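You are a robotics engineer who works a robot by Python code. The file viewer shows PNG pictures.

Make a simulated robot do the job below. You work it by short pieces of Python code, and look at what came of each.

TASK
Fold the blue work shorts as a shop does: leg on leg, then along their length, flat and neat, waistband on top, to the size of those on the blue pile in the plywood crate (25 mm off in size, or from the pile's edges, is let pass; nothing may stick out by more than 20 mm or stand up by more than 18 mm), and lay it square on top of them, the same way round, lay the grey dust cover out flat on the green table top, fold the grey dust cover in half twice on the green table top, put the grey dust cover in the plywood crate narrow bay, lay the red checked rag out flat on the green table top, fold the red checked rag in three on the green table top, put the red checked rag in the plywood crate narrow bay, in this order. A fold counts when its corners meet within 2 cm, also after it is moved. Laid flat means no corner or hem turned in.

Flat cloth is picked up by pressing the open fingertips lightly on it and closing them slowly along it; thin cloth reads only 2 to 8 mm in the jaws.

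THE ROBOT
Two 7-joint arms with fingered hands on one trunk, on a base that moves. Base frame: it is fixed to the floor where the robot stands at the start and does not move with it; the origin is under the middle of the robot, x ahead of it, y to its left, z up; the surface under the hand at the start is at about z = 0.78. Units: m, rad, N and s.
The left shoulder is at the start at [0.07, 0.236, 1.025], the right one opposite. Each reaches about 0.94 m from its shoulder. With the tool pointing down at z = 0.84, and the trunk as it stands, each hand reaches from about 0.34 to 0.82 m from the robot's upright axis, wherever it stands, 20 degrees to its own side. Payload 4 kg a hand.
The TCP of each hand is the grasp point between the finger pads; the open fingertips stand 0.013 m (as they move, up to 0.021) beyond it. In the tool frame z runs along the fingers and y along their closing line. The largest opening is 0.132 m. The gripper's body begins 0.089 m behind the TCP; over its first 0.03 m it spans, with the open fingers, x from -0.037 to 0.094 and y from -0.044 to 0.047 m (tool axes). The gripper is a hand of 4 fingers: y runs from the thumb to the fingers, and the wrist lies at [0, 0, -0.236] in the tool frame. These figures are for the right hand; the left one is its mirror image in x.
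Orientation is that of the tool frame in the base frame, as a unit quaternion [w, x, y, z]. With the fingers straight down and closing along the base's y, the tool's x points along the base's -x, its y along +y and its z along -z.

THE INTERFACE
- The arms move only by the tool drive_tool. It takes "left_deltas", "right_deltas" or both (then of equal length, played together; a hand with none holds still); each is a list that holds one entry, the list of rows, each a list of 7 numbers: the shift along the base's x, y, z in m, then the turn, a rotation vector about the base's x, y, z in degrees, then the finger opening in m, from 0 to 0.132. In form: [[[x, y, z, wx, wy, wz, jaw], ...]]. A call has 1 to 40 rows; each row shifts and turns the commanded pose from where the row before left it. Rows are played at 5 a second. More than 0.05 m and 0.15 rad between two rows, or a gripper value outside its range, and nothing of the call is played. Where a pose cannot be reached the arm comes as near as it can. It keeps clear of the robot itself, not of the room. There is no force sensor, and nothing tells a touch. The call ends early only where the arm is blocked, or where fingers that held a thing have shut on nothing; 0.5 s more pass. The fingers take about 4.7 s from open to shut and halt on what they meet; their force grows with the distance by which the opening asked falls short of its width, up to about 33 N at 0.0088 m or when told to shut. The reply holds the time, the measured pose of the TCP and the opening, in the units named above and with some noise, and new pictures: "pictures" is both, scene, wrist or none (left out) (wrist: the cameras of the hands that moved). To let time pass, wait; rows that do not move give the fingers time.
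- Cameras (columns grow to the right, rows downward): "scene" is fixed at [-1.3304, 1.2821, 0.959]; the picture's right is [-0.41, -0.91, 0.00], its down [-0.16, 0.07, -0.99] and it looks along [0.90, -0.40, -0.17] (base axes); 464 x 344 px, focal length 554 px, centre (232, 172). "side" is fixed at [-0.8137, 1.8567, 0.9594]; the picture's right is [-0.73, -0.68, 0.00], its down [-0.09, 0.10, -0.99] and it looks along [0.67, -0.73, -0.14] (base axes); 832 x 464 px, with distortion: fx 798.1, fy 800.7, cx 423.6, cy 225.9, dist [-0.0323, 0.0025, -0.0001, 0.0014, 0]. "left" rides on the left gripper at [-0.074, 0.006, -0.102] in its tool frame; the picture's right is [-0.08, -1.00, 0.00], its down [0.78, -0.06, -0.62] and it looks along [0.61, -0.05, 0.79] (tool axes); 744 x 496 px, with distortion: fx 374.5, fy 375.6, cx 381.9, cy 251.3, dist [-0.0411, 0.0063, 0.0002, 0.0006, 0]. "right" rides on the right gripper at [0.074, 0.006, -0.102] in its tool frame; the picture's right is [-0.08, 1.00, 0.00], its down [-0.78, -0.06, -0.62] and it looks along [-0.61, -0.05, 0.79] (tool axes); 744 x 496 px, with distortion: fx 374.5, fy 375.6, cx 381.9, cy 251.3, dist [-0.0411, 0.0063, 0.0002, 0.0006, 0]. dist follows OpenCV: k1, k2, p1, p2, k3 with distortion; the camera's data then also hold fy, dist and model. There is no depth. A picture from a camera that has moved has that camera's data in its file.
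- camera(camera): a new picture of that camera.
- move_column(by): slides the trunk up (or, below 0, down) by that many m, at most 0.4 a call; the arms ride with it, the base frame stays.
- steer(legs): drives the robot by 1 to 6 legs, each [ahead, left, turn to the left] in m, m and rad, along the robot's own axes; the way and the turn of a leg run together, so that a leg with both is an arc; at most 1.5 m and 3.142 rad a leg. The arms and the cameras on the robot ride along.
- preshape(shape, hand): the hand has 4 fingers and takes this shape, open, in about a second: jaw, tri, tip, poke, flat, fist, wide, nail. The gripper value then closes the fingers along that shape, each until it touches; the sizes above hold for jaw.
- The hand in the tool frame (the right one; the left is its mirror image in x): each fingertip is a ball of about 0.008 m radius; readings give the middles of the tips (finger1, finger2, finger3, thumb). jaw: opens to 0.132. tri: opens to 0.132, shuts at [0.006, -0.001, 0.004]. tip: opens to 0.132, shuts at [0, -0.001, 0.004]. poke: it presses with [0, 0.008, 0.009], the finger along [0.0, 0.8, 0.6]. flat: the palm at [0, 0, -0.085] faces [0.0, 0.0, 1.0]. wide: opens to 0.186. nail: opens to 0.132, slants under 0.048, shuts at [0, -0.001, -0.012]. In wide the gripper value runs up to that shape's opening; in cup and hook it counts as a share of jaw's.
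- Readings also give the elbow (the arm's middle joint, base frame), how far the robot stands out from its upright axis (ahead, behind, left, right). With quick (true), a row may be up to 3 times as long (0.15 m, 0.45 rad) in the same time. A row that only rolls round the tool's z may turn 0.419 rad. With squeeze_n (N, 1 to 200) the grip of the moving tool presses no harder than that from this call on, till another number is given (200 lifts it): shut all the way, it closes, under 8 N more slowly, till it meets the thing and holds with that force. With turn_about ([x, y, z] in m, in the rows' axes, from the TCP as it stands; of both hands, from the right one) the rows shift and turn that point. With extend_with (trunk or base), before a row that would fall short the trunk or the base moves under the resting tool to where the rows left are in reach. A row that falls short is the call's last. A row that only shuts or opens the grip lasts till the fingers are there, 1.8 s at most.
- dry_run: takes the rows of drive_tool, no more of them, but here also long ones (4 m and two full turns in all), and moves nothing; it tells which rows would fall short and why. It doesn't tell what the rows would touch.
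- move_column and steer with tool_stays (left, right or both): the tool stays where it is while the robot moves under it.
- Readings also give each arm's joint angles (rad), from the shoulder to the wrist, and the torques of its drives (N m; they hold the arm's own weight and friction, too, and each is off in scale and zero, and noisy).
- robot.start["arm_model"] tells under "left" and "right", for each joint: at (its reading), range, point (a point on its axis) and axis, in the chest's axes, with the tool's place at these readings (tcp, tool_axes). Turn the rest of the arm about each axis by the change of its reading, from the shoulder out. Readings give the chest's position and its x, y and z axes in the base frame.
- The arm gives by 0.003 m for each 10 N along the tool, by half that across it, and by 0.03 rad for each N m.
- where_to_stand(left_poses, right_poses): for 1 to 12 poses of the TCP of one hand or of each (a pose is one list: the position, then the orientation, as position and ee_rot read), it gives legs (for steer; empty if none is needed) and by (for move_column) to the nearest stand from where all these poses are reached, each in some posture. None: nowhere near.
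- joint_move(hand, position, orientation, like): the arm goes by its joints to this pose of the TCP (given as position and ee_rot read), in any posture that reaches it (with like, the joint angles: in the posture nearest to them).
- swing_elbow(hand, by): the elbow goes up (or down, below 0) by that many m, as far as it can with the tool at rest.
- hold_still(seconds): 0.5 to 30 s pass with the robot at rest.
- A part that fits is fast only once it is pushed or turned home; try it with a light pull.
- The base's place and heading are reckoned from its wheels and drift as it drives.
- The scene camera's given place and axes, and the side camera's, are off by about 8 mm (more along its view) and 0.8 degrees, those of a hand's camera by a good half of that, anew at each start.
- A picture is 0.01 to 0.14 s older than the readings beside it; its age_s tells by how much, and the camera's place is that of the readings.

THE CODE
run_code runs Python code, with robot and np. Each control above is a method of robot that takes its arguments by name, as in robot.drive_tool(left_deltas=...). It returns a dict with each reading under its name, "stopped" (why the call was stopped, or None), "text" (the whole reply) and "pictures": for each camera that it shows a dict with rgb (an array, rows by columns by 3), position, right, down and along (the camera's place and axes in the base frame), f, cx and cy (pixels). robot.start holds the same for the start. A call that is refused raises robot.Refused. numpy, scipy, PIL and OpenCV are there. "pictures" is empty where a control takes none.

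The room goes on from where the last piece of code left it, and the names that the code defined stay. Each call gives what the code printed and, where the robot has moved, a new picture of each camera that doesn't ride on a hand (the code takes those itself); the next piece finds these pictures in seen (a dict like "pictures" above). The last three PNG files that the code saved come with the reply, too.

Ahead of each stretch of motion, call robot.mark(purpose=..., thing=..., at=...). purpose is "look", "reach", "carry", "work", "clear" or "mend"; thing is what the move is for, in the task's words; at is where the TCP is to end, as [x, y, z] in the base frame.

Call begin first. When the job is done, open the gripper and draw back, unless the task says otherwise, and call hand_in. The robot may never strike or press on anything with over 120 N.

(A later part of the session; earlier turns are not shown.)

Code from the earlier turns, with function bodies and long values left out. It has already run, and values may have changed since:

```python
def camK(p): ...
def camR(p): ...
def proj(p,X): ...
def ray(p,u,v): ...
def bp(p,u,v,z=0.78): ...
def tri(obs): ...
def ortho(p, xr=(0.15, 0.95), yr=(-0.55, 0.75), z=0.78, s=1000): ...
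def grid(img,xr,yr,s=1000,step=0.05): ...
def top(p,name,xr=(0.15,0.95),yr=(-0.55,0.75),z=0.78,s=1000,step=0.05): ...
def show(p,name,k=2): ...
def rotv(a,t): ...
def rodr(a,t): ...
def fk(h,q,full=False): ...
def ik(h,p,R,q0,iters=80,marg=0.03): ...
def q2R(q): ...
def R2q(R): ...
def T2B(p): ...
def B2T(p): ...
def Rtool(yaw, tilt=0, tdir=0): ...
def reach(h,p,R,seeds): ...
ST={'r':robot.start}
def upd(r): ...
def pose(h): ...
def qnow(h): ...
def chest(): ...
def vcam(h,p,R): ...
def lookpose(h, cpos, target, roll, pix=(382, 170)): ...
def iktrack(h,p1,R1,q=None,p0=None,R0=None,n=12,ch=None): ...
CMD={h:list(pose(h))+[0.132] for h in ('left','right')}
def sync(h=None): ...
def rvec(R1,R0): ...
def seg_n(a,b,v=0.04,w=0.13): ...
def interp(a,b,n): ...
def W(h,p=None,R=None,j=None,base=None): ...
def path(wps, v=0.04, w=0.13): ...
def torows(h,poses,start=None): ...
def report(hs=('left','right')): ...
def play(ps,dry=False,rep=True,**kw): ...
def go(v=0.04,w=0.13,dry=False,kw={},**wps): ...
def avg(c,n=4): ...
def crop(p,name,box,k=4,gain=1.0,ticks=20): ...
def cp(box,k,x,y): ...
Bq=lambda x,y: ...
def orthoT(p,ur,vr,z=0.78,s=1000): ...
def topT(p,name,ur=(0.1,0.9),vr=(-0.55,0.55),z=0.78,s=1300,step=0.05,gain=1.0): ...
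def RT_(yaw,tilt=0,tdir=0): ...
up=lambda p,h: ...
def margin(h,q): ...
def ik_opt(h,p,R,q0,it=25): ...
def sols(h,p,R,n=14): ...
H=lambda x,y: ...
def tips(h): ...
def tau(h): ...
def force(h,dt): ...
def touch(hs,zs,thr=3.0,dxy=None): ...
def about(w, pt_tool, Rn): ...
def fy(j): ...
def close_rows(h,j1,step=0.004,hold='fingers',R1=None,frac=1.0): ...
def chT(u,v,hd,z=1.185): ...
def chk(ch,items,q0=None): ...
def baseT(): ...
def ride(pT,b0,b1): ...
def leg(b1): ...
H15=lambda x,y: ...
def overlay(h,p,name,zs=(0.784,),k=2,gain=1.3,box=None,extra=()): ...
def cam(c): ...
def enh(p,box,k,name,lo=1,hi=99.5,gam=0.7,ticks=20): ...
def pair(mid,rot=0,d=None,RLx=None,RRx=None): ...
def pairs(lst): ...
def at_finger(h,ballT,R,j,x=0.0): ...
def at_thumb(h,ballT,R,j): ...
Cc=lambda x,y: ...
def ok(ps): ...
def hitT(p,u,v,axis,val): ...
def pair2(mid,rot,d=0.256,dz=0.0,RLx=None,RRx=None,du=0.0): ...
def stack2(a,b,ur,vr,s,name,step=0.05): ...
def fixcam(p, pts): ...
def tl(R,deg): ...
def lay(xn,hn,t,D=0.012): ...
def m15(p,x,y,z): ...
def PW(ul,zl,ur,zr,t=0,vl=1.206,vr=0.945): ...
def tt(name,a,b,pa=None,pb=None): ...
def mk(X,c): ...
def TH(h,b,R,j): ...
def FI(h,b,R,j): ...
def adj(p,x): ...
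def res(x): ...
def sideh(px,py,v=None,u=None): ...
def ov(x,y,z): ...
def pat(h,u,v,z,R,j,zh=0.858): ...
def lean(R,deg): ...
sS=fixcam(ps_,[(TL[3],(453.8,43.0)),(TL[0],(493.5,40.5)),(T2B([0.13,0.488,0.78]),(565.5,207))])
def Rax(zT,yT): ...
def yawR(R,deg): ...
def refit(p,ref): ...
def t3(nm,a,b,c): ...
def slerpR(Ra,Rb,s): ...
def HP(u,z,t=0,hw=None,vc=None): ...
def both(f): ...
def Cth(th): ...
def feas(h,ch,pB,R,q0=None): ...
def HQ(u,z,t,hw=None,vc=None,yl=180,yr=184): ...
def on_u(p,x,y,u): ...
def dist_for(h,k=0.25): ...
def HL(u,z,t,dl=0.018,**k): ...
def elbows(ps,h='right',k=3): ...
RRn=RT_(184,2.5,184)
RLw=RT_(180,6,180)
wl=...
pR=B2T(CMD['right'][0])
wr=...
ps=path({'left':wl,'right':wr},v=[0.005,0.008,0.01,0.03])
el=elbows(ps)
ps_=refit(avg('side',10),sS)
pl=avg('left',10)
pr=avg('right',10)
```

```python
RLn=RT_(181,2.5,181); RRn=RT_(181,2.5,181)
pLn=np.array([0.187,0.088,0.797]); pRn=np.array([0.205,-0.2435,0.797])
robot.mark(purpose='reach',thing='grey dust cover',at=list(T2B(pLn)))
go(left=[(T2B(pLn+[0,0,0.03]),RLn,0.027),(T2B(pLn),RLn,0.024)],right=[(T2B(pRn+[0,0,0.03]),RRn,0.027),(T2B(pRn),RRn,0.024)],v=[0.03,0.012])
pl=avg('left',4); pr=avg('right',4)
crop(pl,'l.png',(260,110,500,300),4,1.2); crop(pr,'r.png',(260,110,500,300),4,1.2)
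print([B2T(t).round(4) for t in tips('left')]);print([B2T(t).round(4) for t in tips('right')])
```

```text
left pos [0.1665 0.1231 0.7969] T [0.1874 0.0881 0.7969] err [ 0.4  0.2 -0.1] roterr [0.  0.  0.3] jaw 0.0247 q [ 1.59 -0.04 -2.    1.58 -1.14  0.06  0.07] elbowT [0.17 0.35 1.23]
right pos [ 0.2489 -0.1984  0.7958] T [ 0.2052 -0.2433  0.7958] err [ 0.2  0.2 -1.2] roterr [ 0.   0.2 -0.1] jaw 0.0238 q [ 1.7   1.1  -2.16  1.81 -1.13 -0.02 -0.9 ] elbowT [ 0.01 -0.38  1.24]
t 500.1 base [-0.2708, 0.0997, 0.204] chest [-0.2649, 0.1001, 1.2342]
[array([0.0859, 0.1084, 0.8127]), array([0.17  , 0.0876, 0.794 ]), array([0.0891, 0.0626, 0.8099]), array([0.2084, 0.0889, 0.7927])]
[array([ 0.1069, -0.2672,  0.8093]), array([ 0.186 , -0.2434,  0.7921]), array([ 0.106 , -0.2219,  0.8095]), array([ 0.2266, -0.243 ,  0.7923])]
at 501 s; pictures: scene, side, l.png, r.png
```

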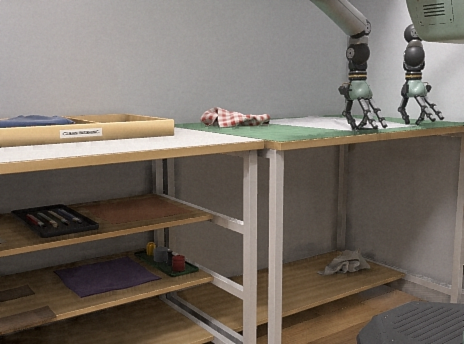

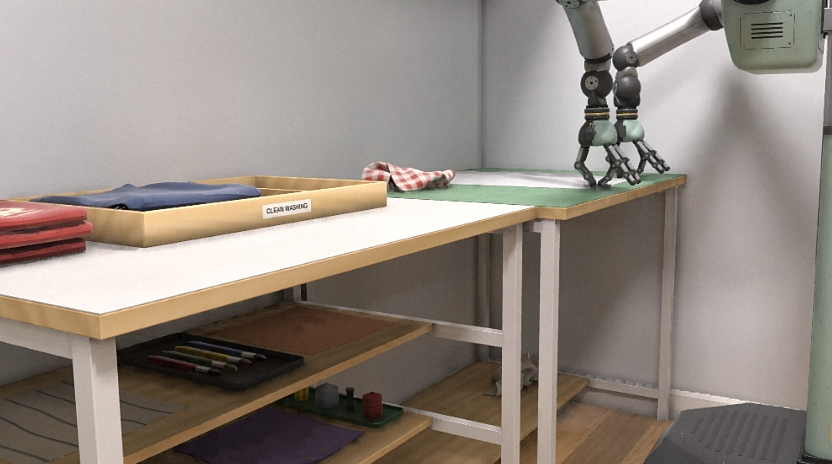

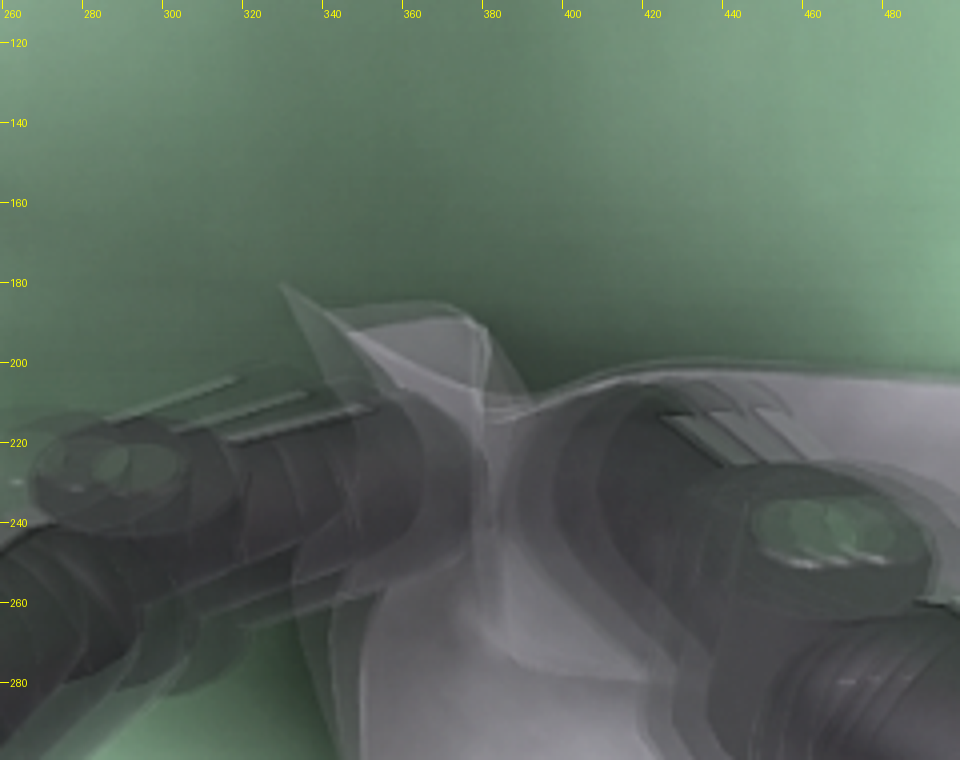

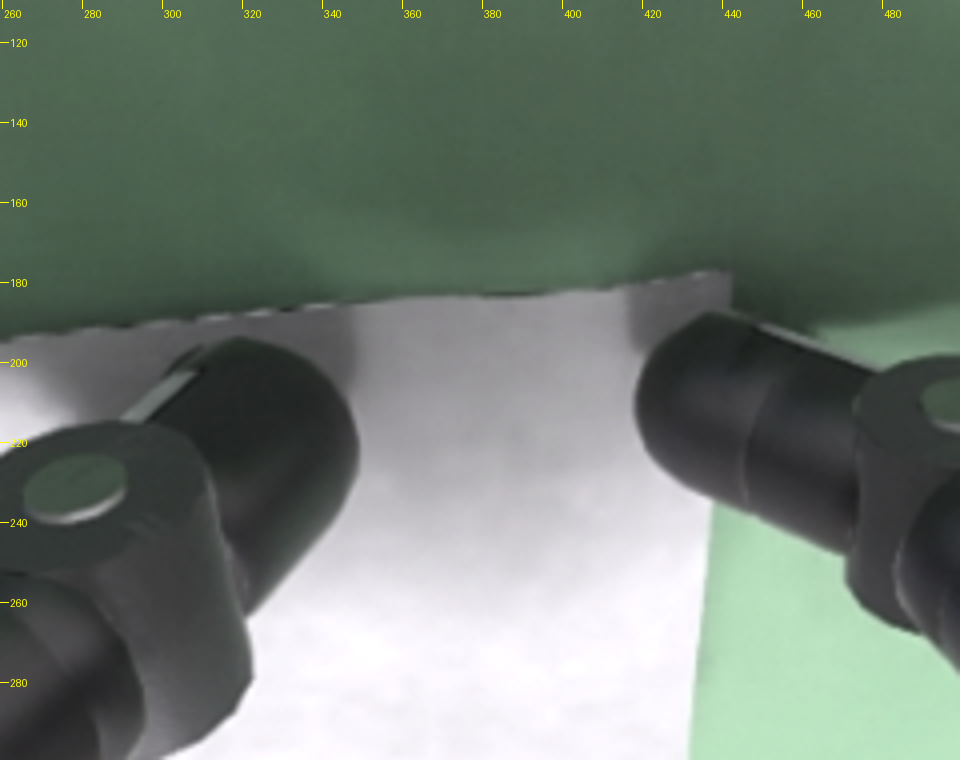

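```python
rows=[(T2B([0.2085,-0.2435,0.7945]),RRn,0.024),(T2B([0.2085,-0.2435,0.792]),RRn,0.024)]
t0=tau('right'); play({'right':rows},rep=False); print(force('right',tau('right')-t0).round(1),ST['r']['right_gripper_width'],ST['r']['left_gripper_width'])
CMD['left'][2]=0.0
rows=close_rows('right',0.0,step=0.004,hold='none')
rows=[(p+np.array([0,0,-0.001*(i+1)/len(rows)]),R,j) for i,(p,R,j) in enumerate(rows)]
play({'right':rows,'left':[tuple(CMD['left'])]*len(rows)})
pl=avg('left',4); pr=avg('right',4)
crop(pl,'l.png',(260,110,500,300),4,1.2); crop(pr,'r.png',(260,110,500,300),4,1.2)
```

```text
[-1.7 -0.2  7.3] 0.0239 0.0218
STOPPED: stopped in row 1 (right hand): the held thing left the tool; the commanded pose is now the measured one
t: 503.1
left_position: [0.166, 0.1231, 0.7974]
left_ee_rot: [0.016, 0.78, -0.625, -0.013]
left_gripper_width: 0.0
left_shape: tip
left_fingertips: [[-0.0231, 0.0994, -0.009], [0.0005, 0.0102, 0.0073], [0.0233, 0.1021, -0.0117], [0.0002, -0.0082, 0.0049]]
left_joint angles: [1.595, -0.037, -2.0, 1.585, -1.136, 0.058, 0.072]
left_joint torques: [19.76, 0.49, 7.73, -0.06, -0.15, 0.14, 0.04]
left_elbow: [0.0997, 0.3739, 1.2299]
right_position: [0.2519, -0.1981, 0.795]
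right_ee_rot: [0.016, 0.778, -0.629, -0.013]
right_gripper_width: 0.0193
right_shape: tip
right_fingertips: [[0.0225, 0.1024, -0.0115], [0.0003, 0.0181, 0.0059], [-0.0225, 0.1036, -0.0131], [0.0, -0.0208, 0.0039]]
right_joint angles: [1.698, 1.093, -2.155, 1.799, -1.127, -0.024, -0.906]
right_joint torques: [12.05, -1.32, 7.56, -0.04, 0.54, -0.47, -0.03]
right_elbow: [0.0831, -0.371, 1.2411]
left joints allow a turn about the tool's z of: [3.491, -2.967]
right joints allow a turn about the tool's z of: [4.014, -2.094]
trunk travel left (down, up): [-0.714, 0.226]
robot x, y, heading: [-0.2708, 0.0997, 0.204]
stands out: [0.53, 0.29, 0.3, 0.61]
chest position: [-0.266, 0.1001, 1.2345]
chest axes: [[0.9807, 0.1955, -0.0028], [-0.1955, 0.9807, 0.0016], [0.0031, -0.001, 1.0]]
stopped in row 1 (right hand): the held thing left the tool; the commanded pose is now the measured one
right pos [ 0.2519 -0.1981  0.795 ] T [ 0.2082 -0.2436  0.795 ] err [-0.3 -0.2  4. ] roterr [ 0.  -0.1 -0.2] jaw 0.0193 q [ 1.7   1.09 -2.15  1.8  -1.13 -0.02 -0.91] elbowT [ 0.01 -0.38  1.24]
left pos [0.166  0.1231 0.7974] T [0.1869 0.0882 0.7974] err [-0.1  0.2  0.4] roterr [ 0.  -0.1  0.3] jaw 0.0 q [ 1.6  -0.04 -2.    1.58 -1.14  0.06  0.07] elbowT [0.17 0.35 1.23]
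t 503.1 base [-0.2708, 0.0997, 0.204] chest [-0.266, 0.1001, 1.2345]
at 503 s; pictures: scene, side, l.png, r.png
```

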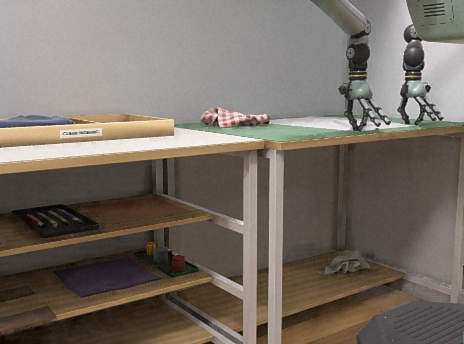

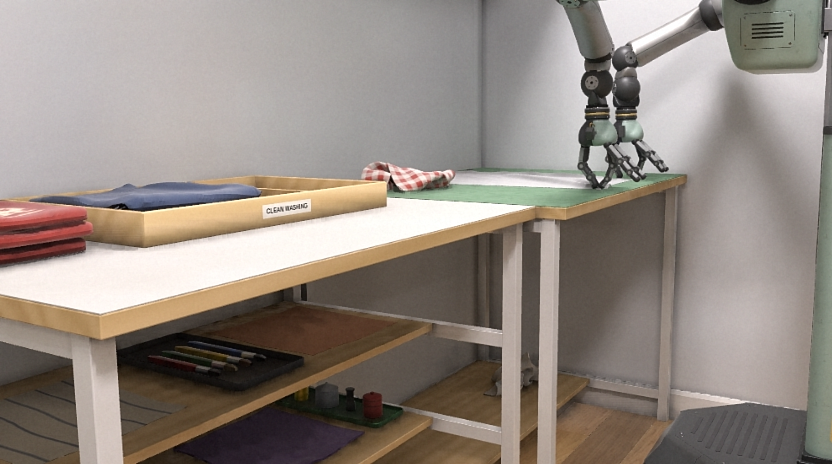

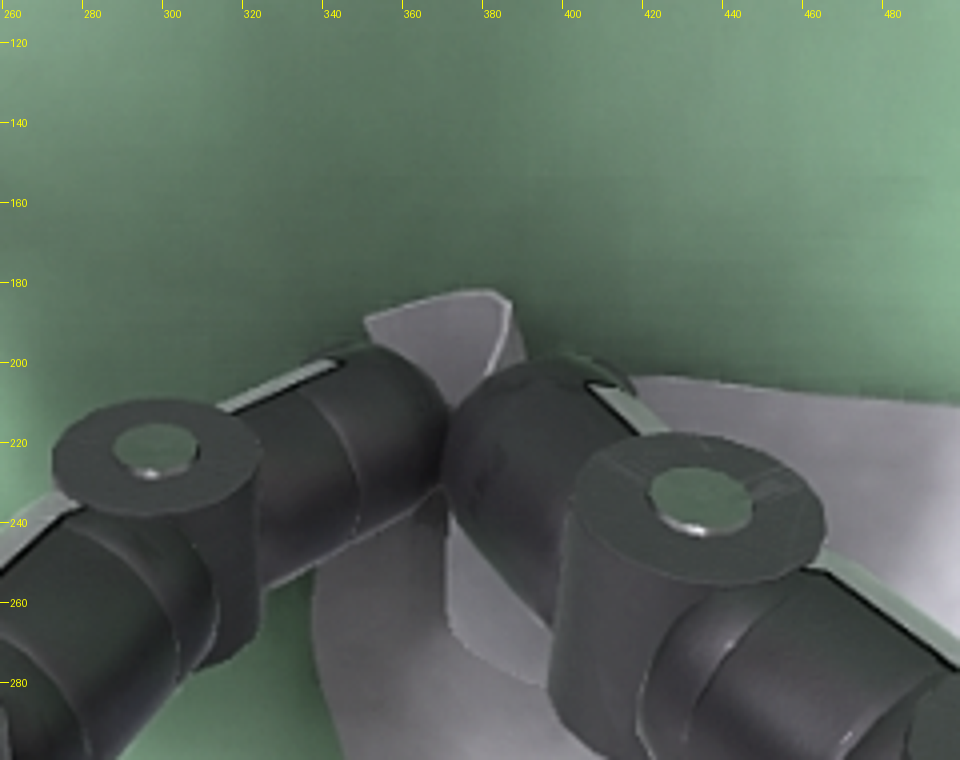

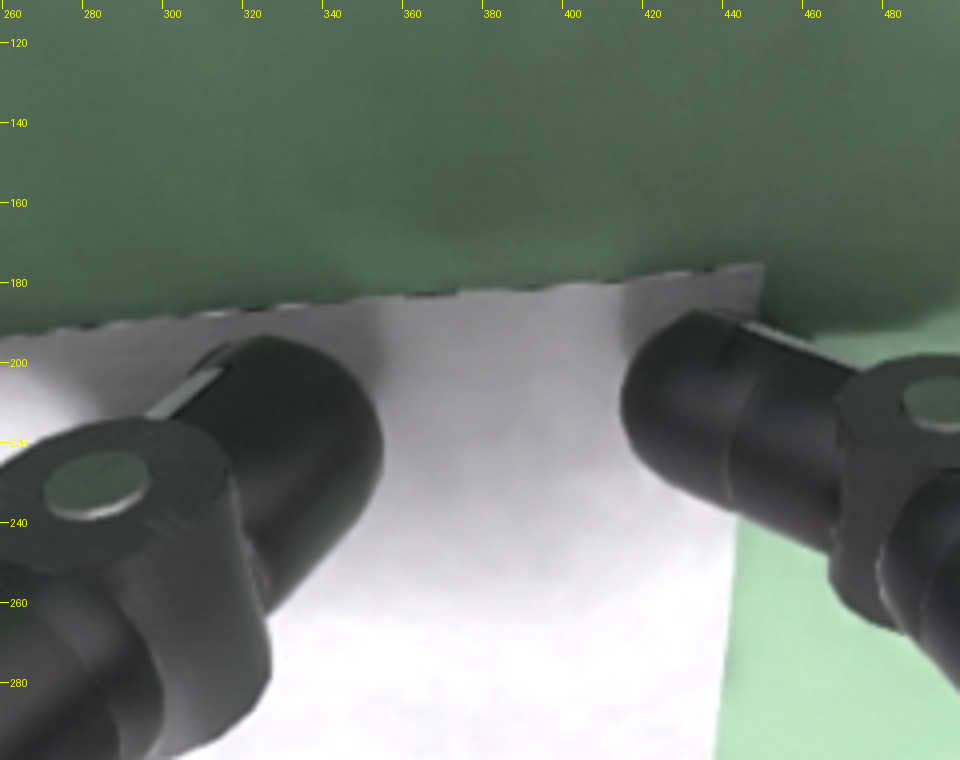

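```python
sync(); CMD['left'][2]=0.0; CMD['right'][2]=0.02
p0=B2T(CMD['right'][0])
rows=[(T2B([0.2085,-0.2435,0.7925]),RRn,0.02)]+[(T2B([0.2085,-0.2435,0.7922-0.0003*i]),RRn,j) for i,j in enumerate([0.016,0.012,0.008,0.004,0.0])]
play({'right':rows})
print(ST['r']['left_gripper_width'],ST['r']['left_fingertips'],ST['r']['right_fingertips'])
pl=avg('left',3); pr=avg('right',3)
crop(pl,'l.png',(260,110,500,300),4,1.2); crop(pr,'r.png',(260,110,500,300),4,1.2)
```

```text
right pos [ 0.2567 -0.1964  0.7952] T [ 0.2132 -0.2429  0.7952] err [4.5 1.5 4.2] roterr [ 0.2 -0.7 -0.2] jaw 0.0 q [ 1.7   1.09 -2.15  1.79 -1.12 -0.03 -0.91] elbowT [ 0.01 -0.38  1.24]
t 507.0 base [-0.2708, 0.0997, 0.204] chest [-0.2658, 0.1005, 1.2346]
0.0 [[-0.0226, 0.0891, -0.0008], [0.0, 0.0078, 0.0068], [0.0232, 0.0771, 0.0048], [0.0, -0.0068, 0.0038]] [[0.0229, 0.0949, -0.005], [0.0003, 0.0042, 0.0059], [-0.0239, 0.0915, -0.0029], [-0.0003, -0.0074, 0.0041]]
at 507 s; pictures: scene, side, l.png, r.png
```

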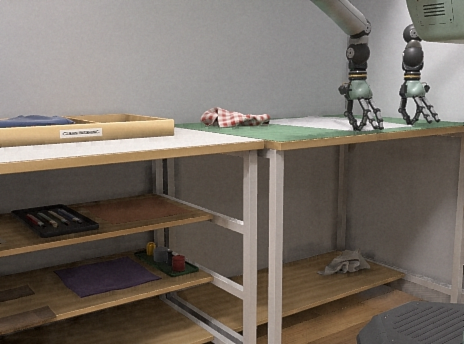

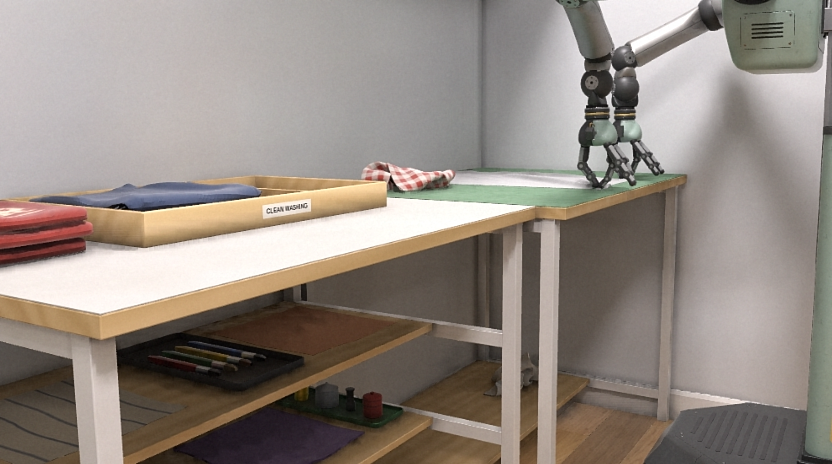

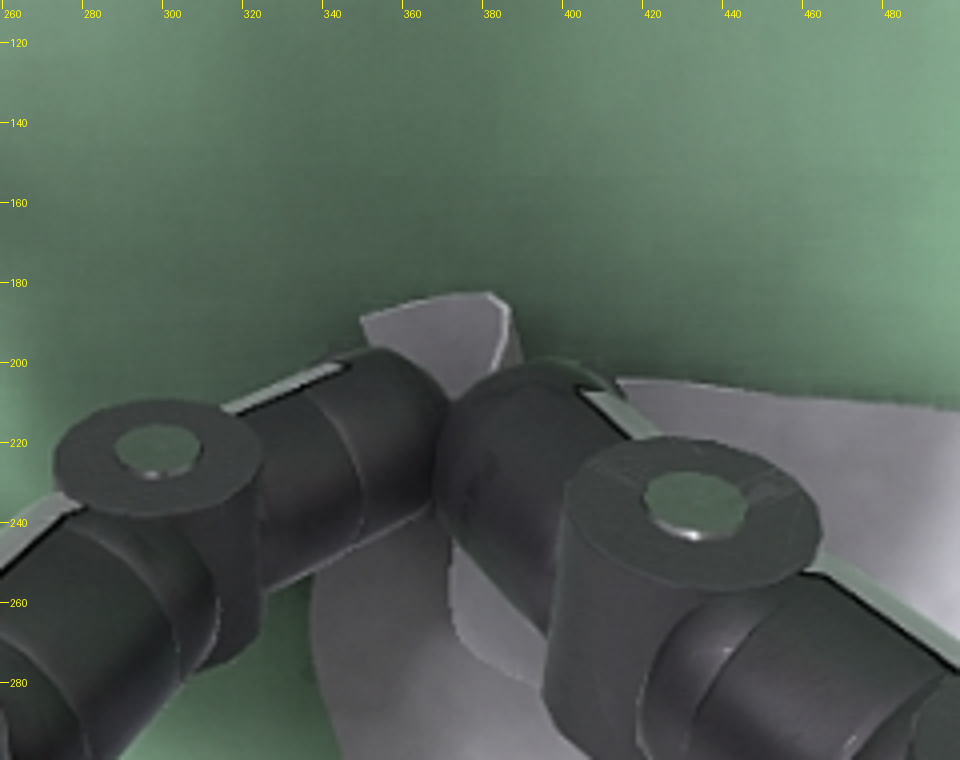

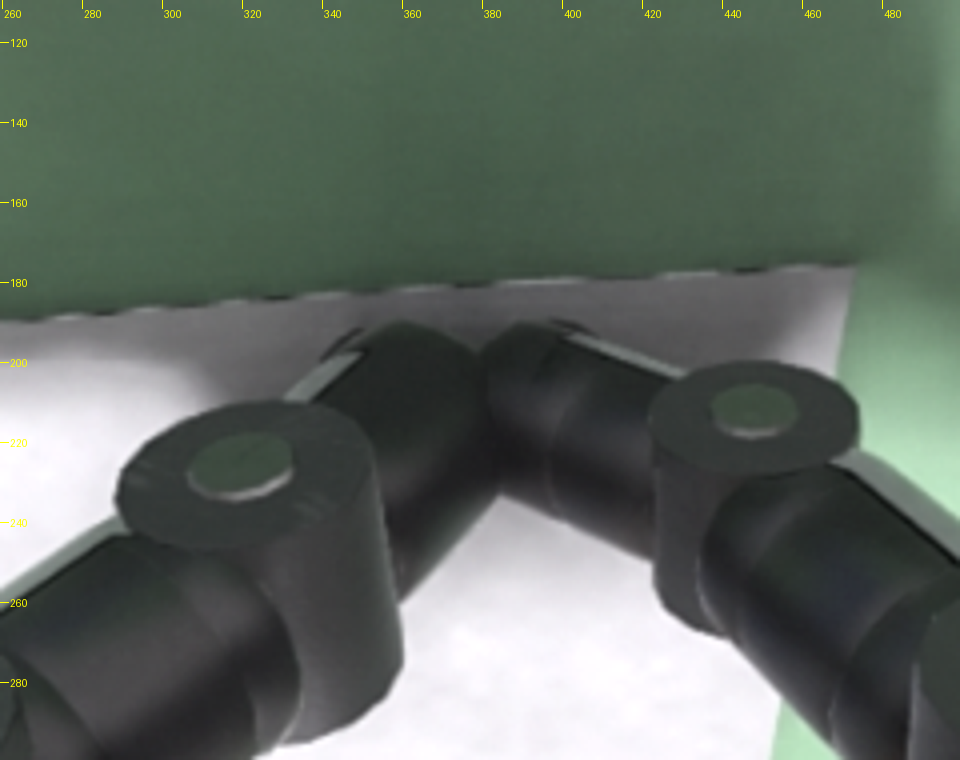

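```python
RR0=RT_(181,0.3,181)
robot.mark(purpose='mend',thing='grey dust cover',at=list(T2B([0.207,-0.2435,0.797])))
wr=[(T2B([0.211,-0.2435,0.801]),RRn,0.006),(T2B([0.208,-0.2435,0.802]),RR0,0.022),(T2B([0.2075,-0.2435,0.800]),RR0,0.036)]
wl=[(T2B([0.187,0.088,0.803]),RLn,0.0),(T2B([0.188,0.088,0.812]),RLn,0.0),(T2B([0.189,0.088,0.82]),RLn,0.0)]
ps=path({'left':wl,'right':wr},v=0.003); print(len(ps['left']))
r=play(ps)
pl=avg('left',3); pr=avg('right',3)
crop(pl,'l.png',(260,110,500,300),4,1.2); crop(pr,'r.png',(260,110,500,300),4,1.2)
print(ST['r']['left_fingertips'],ST['r']['right_fingertips'])
```

```text
11
left pos [0.1683 0.1235 0.8197] T [0.1892 0.0881 0.8197] err [ 0.2  0.2 -0.3] roterr [0.  0.  0.3] jaw 0.0 q [ 1.63 -0.02 -1.97  1.61 -1.17  0.08  0.08] elbowT [0.17 0.35 1.24]
right pos [ 0.2522 -0.1975  0.798 ] T [ 0.2086 -0.2431  0.798 ] err [ 1.   0.6 -2. ] roterr [ 0.   0.  -0.1] jaw 0.0313 q [ 1.7   1.12 -2.15  1.84 -1.12 -0.06 -0.9 ] elbowT [-0.   -0.39  1.24]
t 509.7 base [-0.2708, 0.0997, 0.204] chest [-0.2653, 0.1, 1.2343]
[[-0.0226, 0.0891, -0.0008], [0.0, 0.0078, 0.0068], [0.0232, 0.0771, 0.0048], [0.0, -0.0068, 0.0038]] [[0.0225, 0.1029, -0.0128], [-0.0005, 0.025, 0.0063], [-0.0227, 0.1032, -0.0122], [0.0005, -0.0264, 0.0042]]
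at 510 s; pictures: scene, side, l.png, r.png
```

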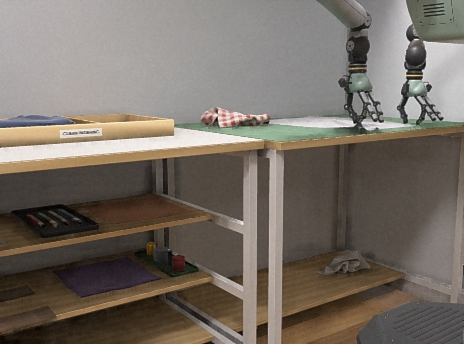

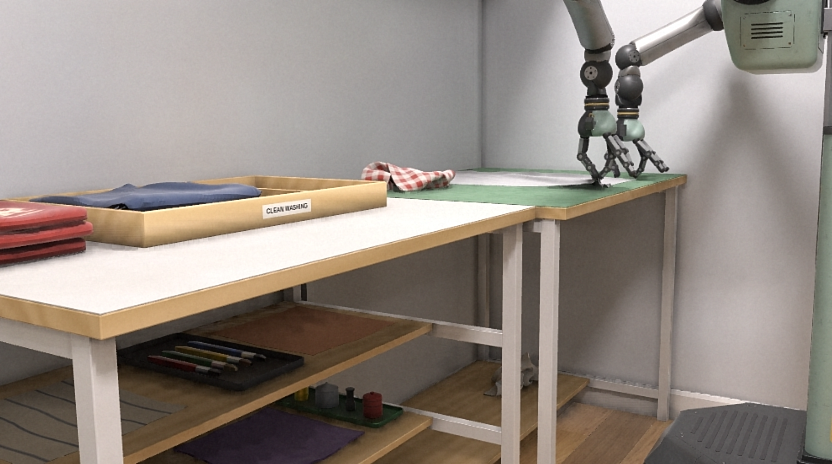

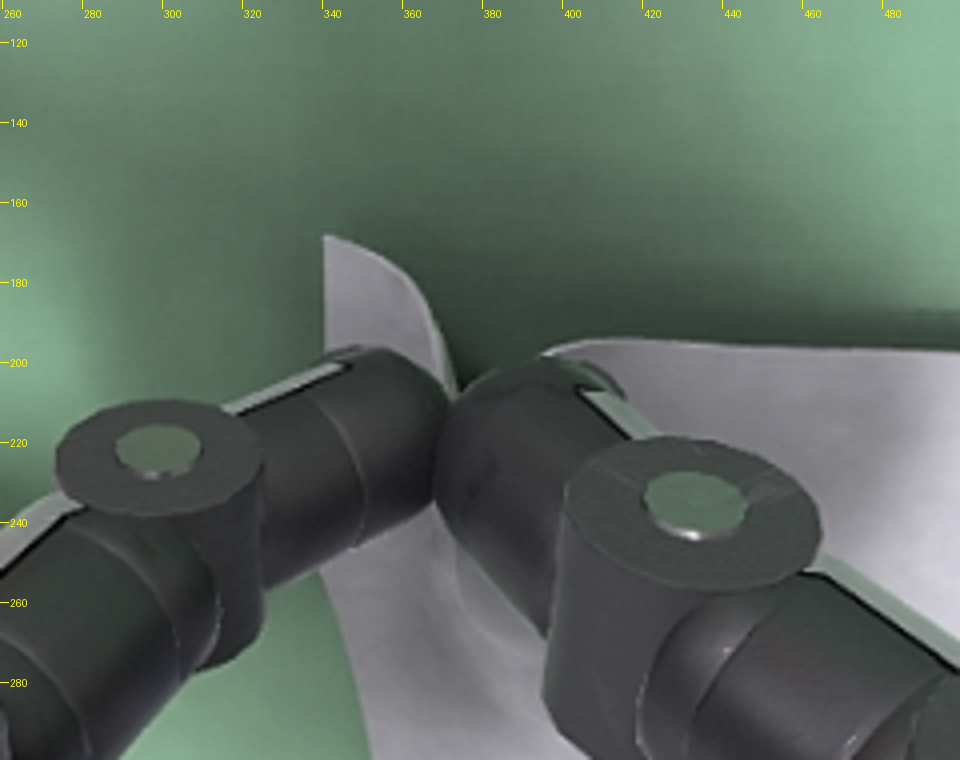

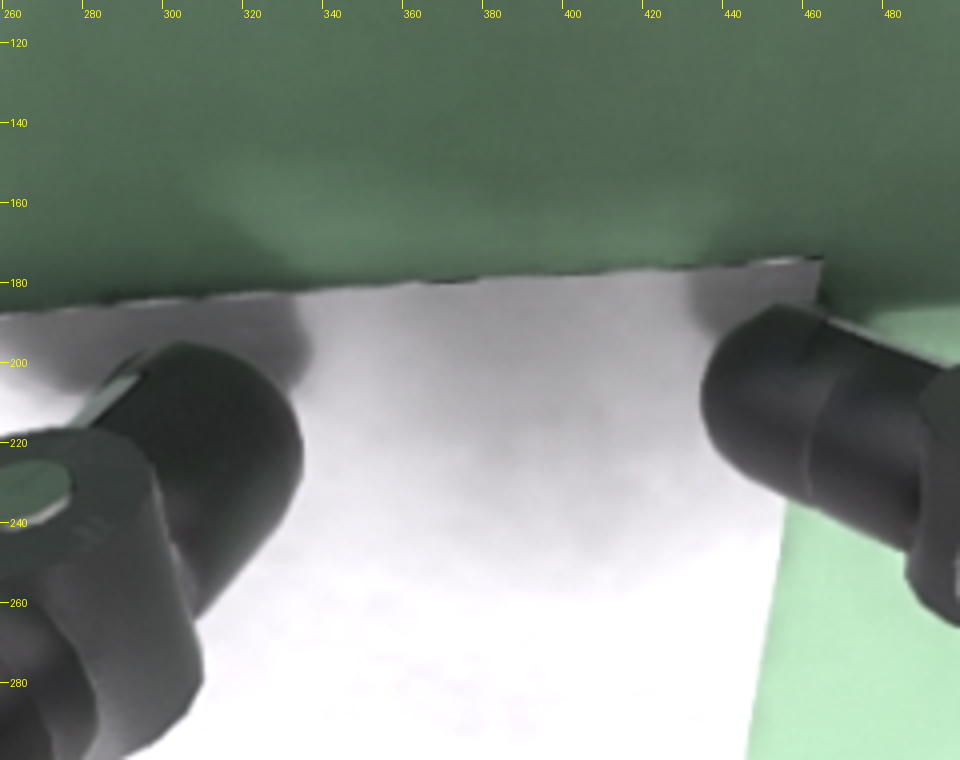

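```python
CMD['right'][2]=0.036
t0=tau('right')
play({'right':[(T2B([0.2105,-0.2445,0.797]),RR0,0.037),(T2B([0.2105,-0.2445,0.7945]),RR0,0.038)]},rep=True); print(force('right',tau('right')-t0).round(1),ST['r']['right_fingertips'])
rows=[(T2B([0.2105,-0.2445,0.7942-0.0001*i]),RR0,j) for i,j in enumerate([0.034,0.030,0.026,0.022,0.018,0.014,0.010,0.005,0.0])]
play({'right':rows}); print(ST['r']['right_fingertips'])
pr=avg('right',3); crop(pr,'r.png',(260,110,500,300),4,1.2)
```

```text
right pos [ 0.2548 -0.1981  0.7944] T [ 0.211  -0.2442  0.7944] err [ 0.5  0.4 -0.1] roterr [ 0.   0.  -0.2] jaw 0.0371 q [ 1.69  1.12 -2.15  1.82 -1.11 -0.06 -0.91] elbowT [ 0.   -0.38  1.24]
t 510.7 base [-0.2708, 0.0997, 0.204] chest [-0.2659, 0.1002, 1.2344]
[-1.3 -0.3  5.7] [[0.0225, 0.1029, -0.0128], [-0.0008, 0.0269, 0.0054], [-0.0227, 0.1032, -0.0122], [-0.0004, -0.0277, 0.0027]]
right pos [ 0.2555 -0.198   0.7946] T [ 0.2117 -0.2442  0.7946] err [1.2 0.5 1.2] roterr [ 0.  -0.1 -0.2] jaw 0.0 q [ 1.69  1.12 -2.14  1.82 -1.11 -0.06 -0.91] elbowT [ 0.   -0.38  1.24]
t 515.3 base [-0.2708, 0.0997, 0.204] chest [-0.2659, 0.1002, 1.2343]
[[0.0227, 0.091, -0.0031], [-0.0004, 0.0051, 0.0057], [-0.023, 0.0902, -0.0019], [0.0001, -0.0065, 0.0043]]
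at 515 s; pictures: scene, side, r.png
```

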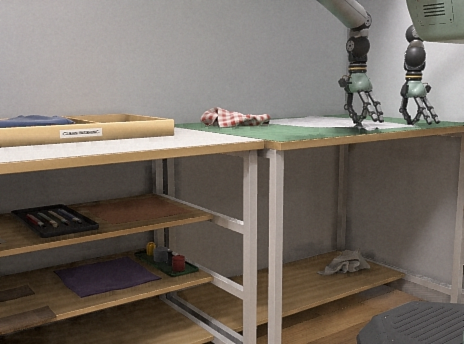

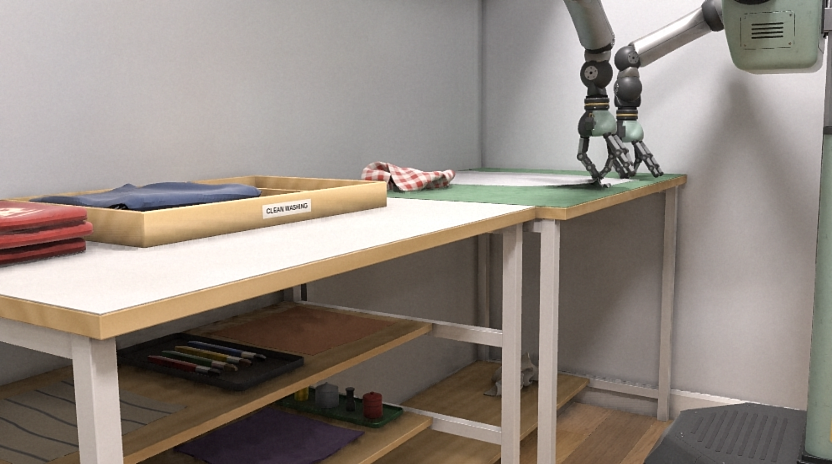

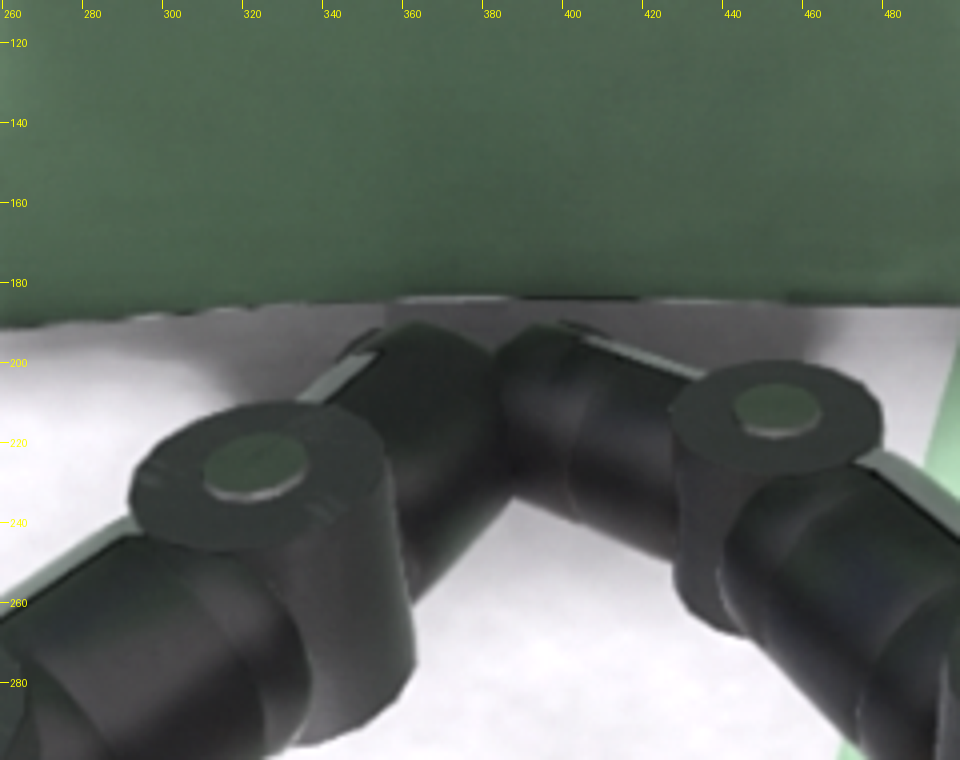

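```python
RR1=RT_(181,1.2,1)
print(B2T(bp(pr,499,190,0.782)).round(4),B2T(bp(pr,470,290,0.782)).round(4),B2T(bp(pr,400,184,0.782)).round(4))
wr=[(T2B([0.209,-0.244,0.802]),RR0,0.006),(T2B([0.19,-0.243,0.803]),RR1,0.02),(T2B([0.178,-0.242,0.800]),RR1,0.029)]
play(path({'right':wr},v=0.005))
print([B2T(t).round(4) for t in tips('right')])
pr=avg('right',3); crop(pr,'r.png',(260,110,500,300),4,1.2)
```

```text
[ 0.1698 -0.2476  0.782 ] [ 0.1762 -0.1992  0.782 ] [ 0.2049 -0.2523  0.782 ]
right pos [ 0.2226 -0.2025  0.798 ] T [ 0.1786 -0.2422  0.798 ] err [ 0.6 -0.1 -2. ] roterr [ 0.1 -0.2 -0.1] jaw 0.0256 q [ 1.7   1.22 -2.14  1.96 -1.11 -0.14 -0.89] elbowT [-0.03 -0.4   1.24]
t 517.6 base [-0.2708, 0.0997, 0.204] chest [-0.2654, 0.0998, 1.2343]
[array([ 0.0817, -0.2666,  0.802 ]), array([ 0.1566, -0.2428,  0.7927]), array([ 0.0779, -0.2204,  0.8043]), array([ 0.2014, -0.2414,  0.7955])]
at 518 s; pictures: scene, side, r.png
```

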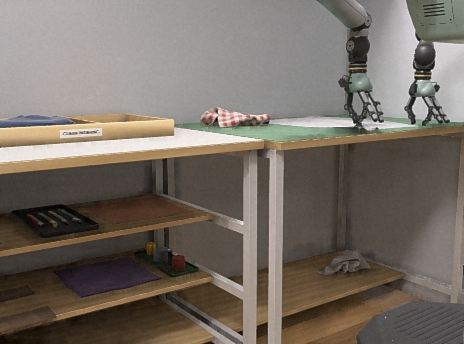

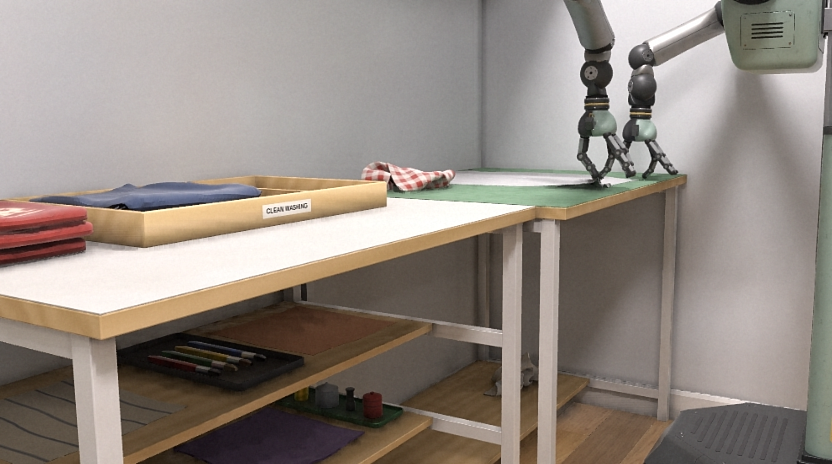

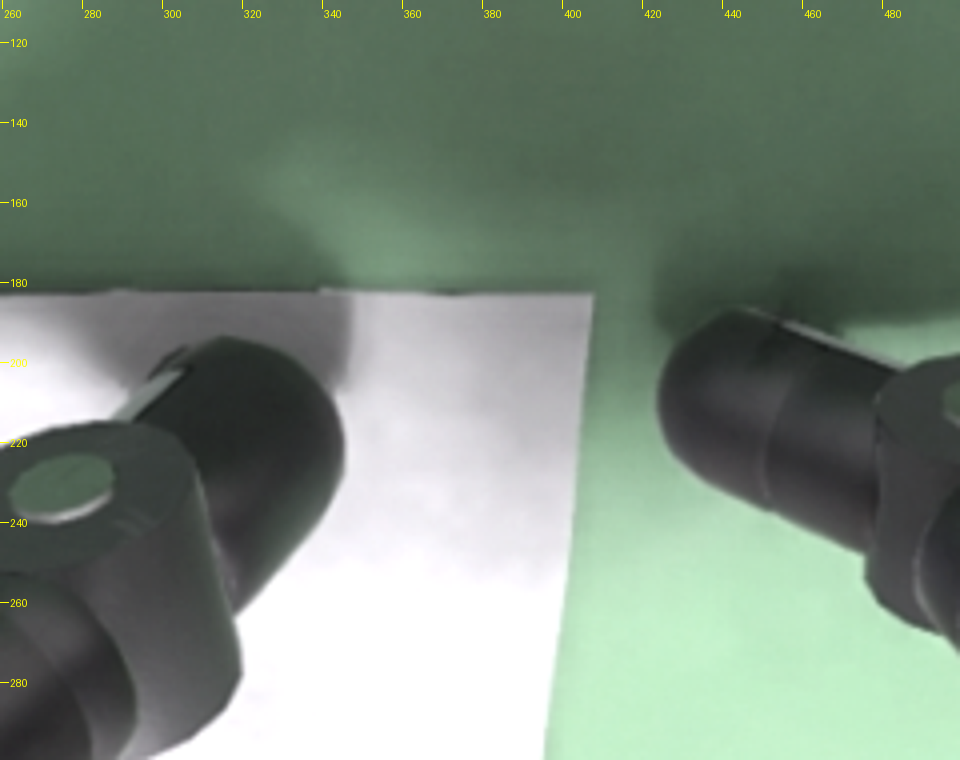

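```python
RR1=RT_(181,2.0,1)
t0=tau('right')
play({'right':[(T2B([0.185,-0.2425,0.798]),RR1,0.03),(T2B([0.185,-0.2425,0.7955]),RR1,0.031),(T2B([0.185,-0.2425,0.7935]),RR1,0.032)]})
print(force('right',tau('right')-t0).round(1),ST['r']['right_fingertips'],[B2T(t).round(4) for t in tips('right')])
rows=close_rows('right',0.012,step=0.004,hold='fingers')
rows=[(p+np.array([0,0,-0.001*(i+1)/len(rows)]),R,j) for i,(p,R,j) in enumerate(rows)]
play({'right':rows}); print(ST['r']['right_fingertips'])
pr=cam('right'); crop(pr,'r.png',(260,110,500,300),4,1.2)
```

```text
right pos [ 0.2293 -0.201   0.7941] T [ 0.1855 -0.242   0.7941] err [0.4 0.5 0.6] roterr [ 0.  -0.  -0.1] jaw 0.0304 q [ 1.68  1.21 -2.14  1.94 -1.09 -0.15 -0.9 ] elbowT [-0.03 -0.4   1.23]
t 518.9 base [-0.2708, 0.0997, 0.204] chest [-0.266, 0.1003, 1.2344]
[-0.  -0.6  4.1] [[0.0234, 0.1016, -0.0124], [0.0003, 0.0227, 0.0051], [-0.0233, 0.1002, -0.0087], [-0.0006, -0.0258, 0.0041]] [array([ 0.0839, -0.267 ,  0.8029]), array([ 0.163 , -0.2427,  0.7882]), array([ 0.0847, -0.2203,  0.7992]), array([ 0.2114, -0.241 ,  0.7909])]
right pos [ 0.2198 -0.2029  0.792 ] T [ 0.1758 -0.242   0.792 ] err [ 0.6  0.8 -0.2] roterr [ 0.1 -0.4 -0.1] jaw 0.0113 q [ 1.68  1.23 -2.14  1.97 -1.09 -0.17 -0.9 ] elbowT [-0.03 -0.4   1.23]
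t 520.4 base [-0.2708, 0.0997, 0.204] chest [-0.2658, 0.1001, 1.2344]
[[0.0232, 0.0973, -0.0076], [0.0008, 0.0077, 0.0029], [-0.0233, 0.0977, -0.0084], [0.0003, -0.0123, 0.0018]]
at 520 s; pictures: scene, side, r.png
```

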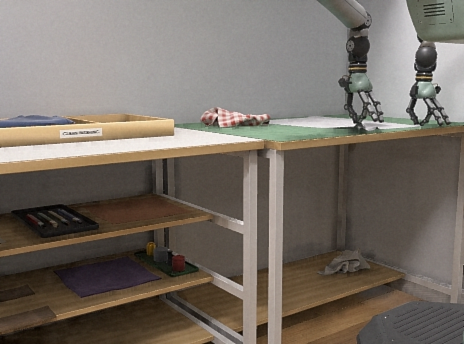

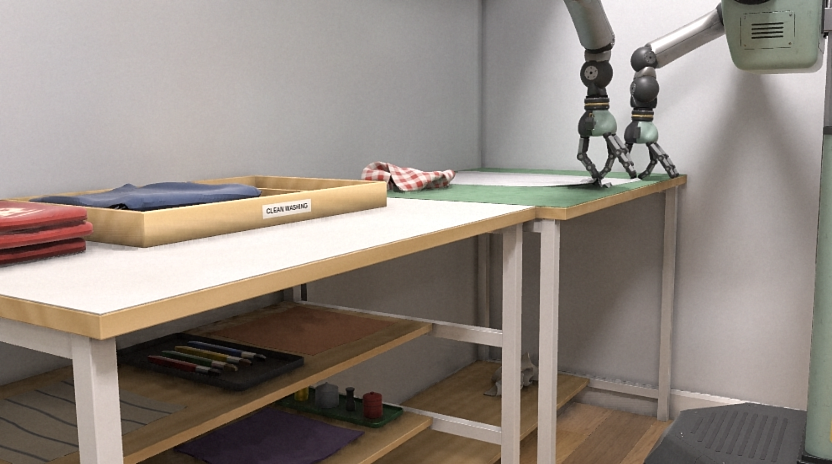

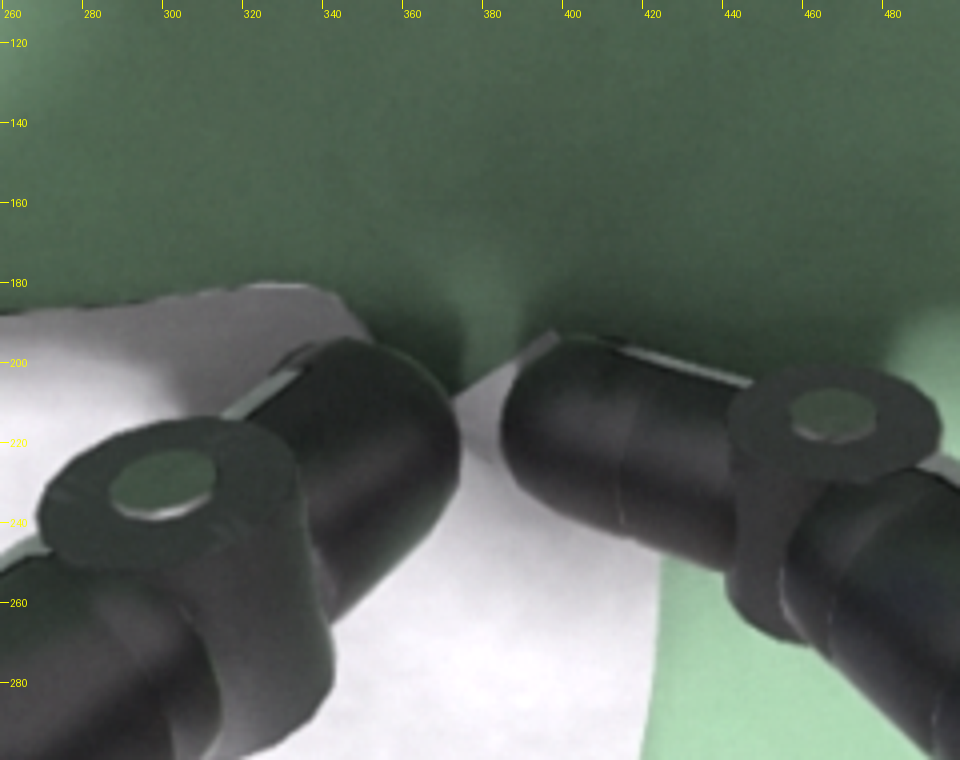

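```python
pr=avg('right',8); enh(pr,(310,160,450,280),8,'r.png',lo=1,hi=99,gam=0.6)
print(ST['r']['right_gripper_width'])
ps_=refit(avg('side',8),sS); enh(ps_,(570,150,690,200),8,'c.png',lo=0.5,hi=99.9,gam=1.0)
```

```text
0.0113
at 520 s; pictures: r.png, c.png
```

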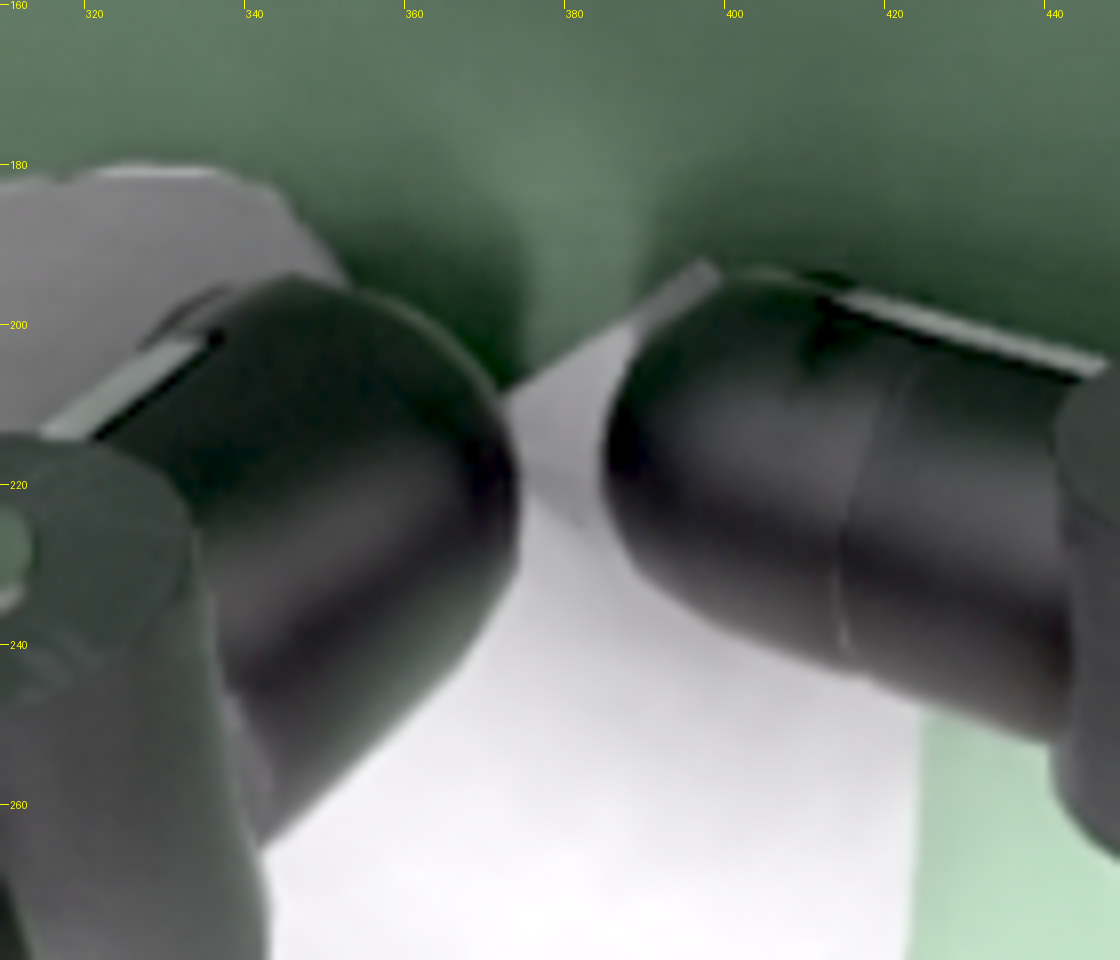

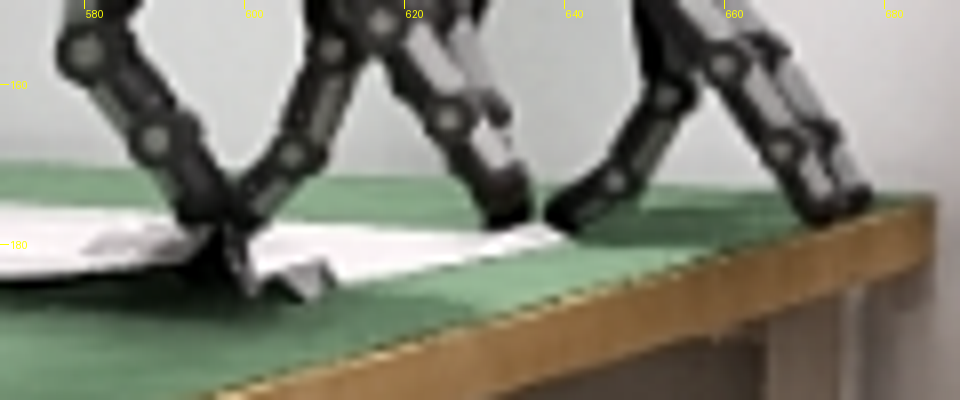

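```python
pr=avg('right',2)
tb=B2T(tips('right')[3]); print(tb)
RR2=RT_(181,3,181)
wr=[TH('right',[tb[0],tb[1],0.7900],RR2,0.026),TH('right',[0.165,-0.240,0.7900],RR2,0.038),TH('right',[0.128,-0.241,0.7900],RR2,0.042)]
wl=[(T2B([0.180,0.088,0.815]),RLn,0.0),(T2B([0.155,0.088,0.815]),RLn,0.0),(T2B([0.118,0.088,0.815]),RLn,0.0)]
robot.mark(purpose='mend',thing='grey dust cover',at=list(wr[-1][0]))
ps=path({'left':wl,'right':wr},v=0.007); el=elbows(ps); print(el,len(ps['left']))
if el.min()>-0.435 and ok(ps): play(ps)
print([B2T(t).round(4) for t in tips('right')])
pr=avg('right',4); show(pr,'r0.png',1); crop(pr,'r.png',(260,110,520,320),4,1.2)
```

```text
[ 0.1881 -0.2421  0.7907]
[-0.402 -0.408 -0.414 -0.419 -0.421] 13
every row is in reach
left fingertips at the last pose, as now bent (base frame): [[0.007, 0.113, 0.82], [0.091, 0.108, 0.808], [0.029, 0.071, 0.814], [0.106, 0.111, 0.811]]
right fingertips at the last pose, as now bent (base frame): [[0.052, -0.261, 0.807], [0.135, -0.219, 0.791], [0.043, -0.215, 0.806], [0.156, -0.214, 0.79]]
left pos [0.0988 0.1096 0.8145] T [0.1184 0.0881 0.8145] err [ 0.3  0.2 -0.5] roterr [-0.1  0.1 -0.1] jaw 0.0 q [ 1.6  -0.03 -1.94  1.82 -1.19 -0.02  0.27] elbowT [0.17 0.35 1.23]
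right pos [ 0.1457 -0.2163  0.7954] T [ 0.1005 -0.2407  0.7954] err [3.  1.5 0.3] roterr [ 0.1 -0.7 -0.1] jaw 0.0412 q [ 1.67  1.36 -2.14  2.14 -1.18 -0.21 -0.85] elbowT [-0.07 -0.42  1.23]
t 523.7 base [-0.2708, 0.0997, 0.204] chest [-0.2656, 0.1002, 1.2343]
[array([ 0.0003, -0.2655,  0.8109]), array([ 0.071 , -0.2407,  0.7914]), array([-0.002 , -0.2193,  0.8118]), array([ 0.1309, -0.2404,  0.7901])]
at 524 s; pictures: scene, side, r0.png, r.png
```

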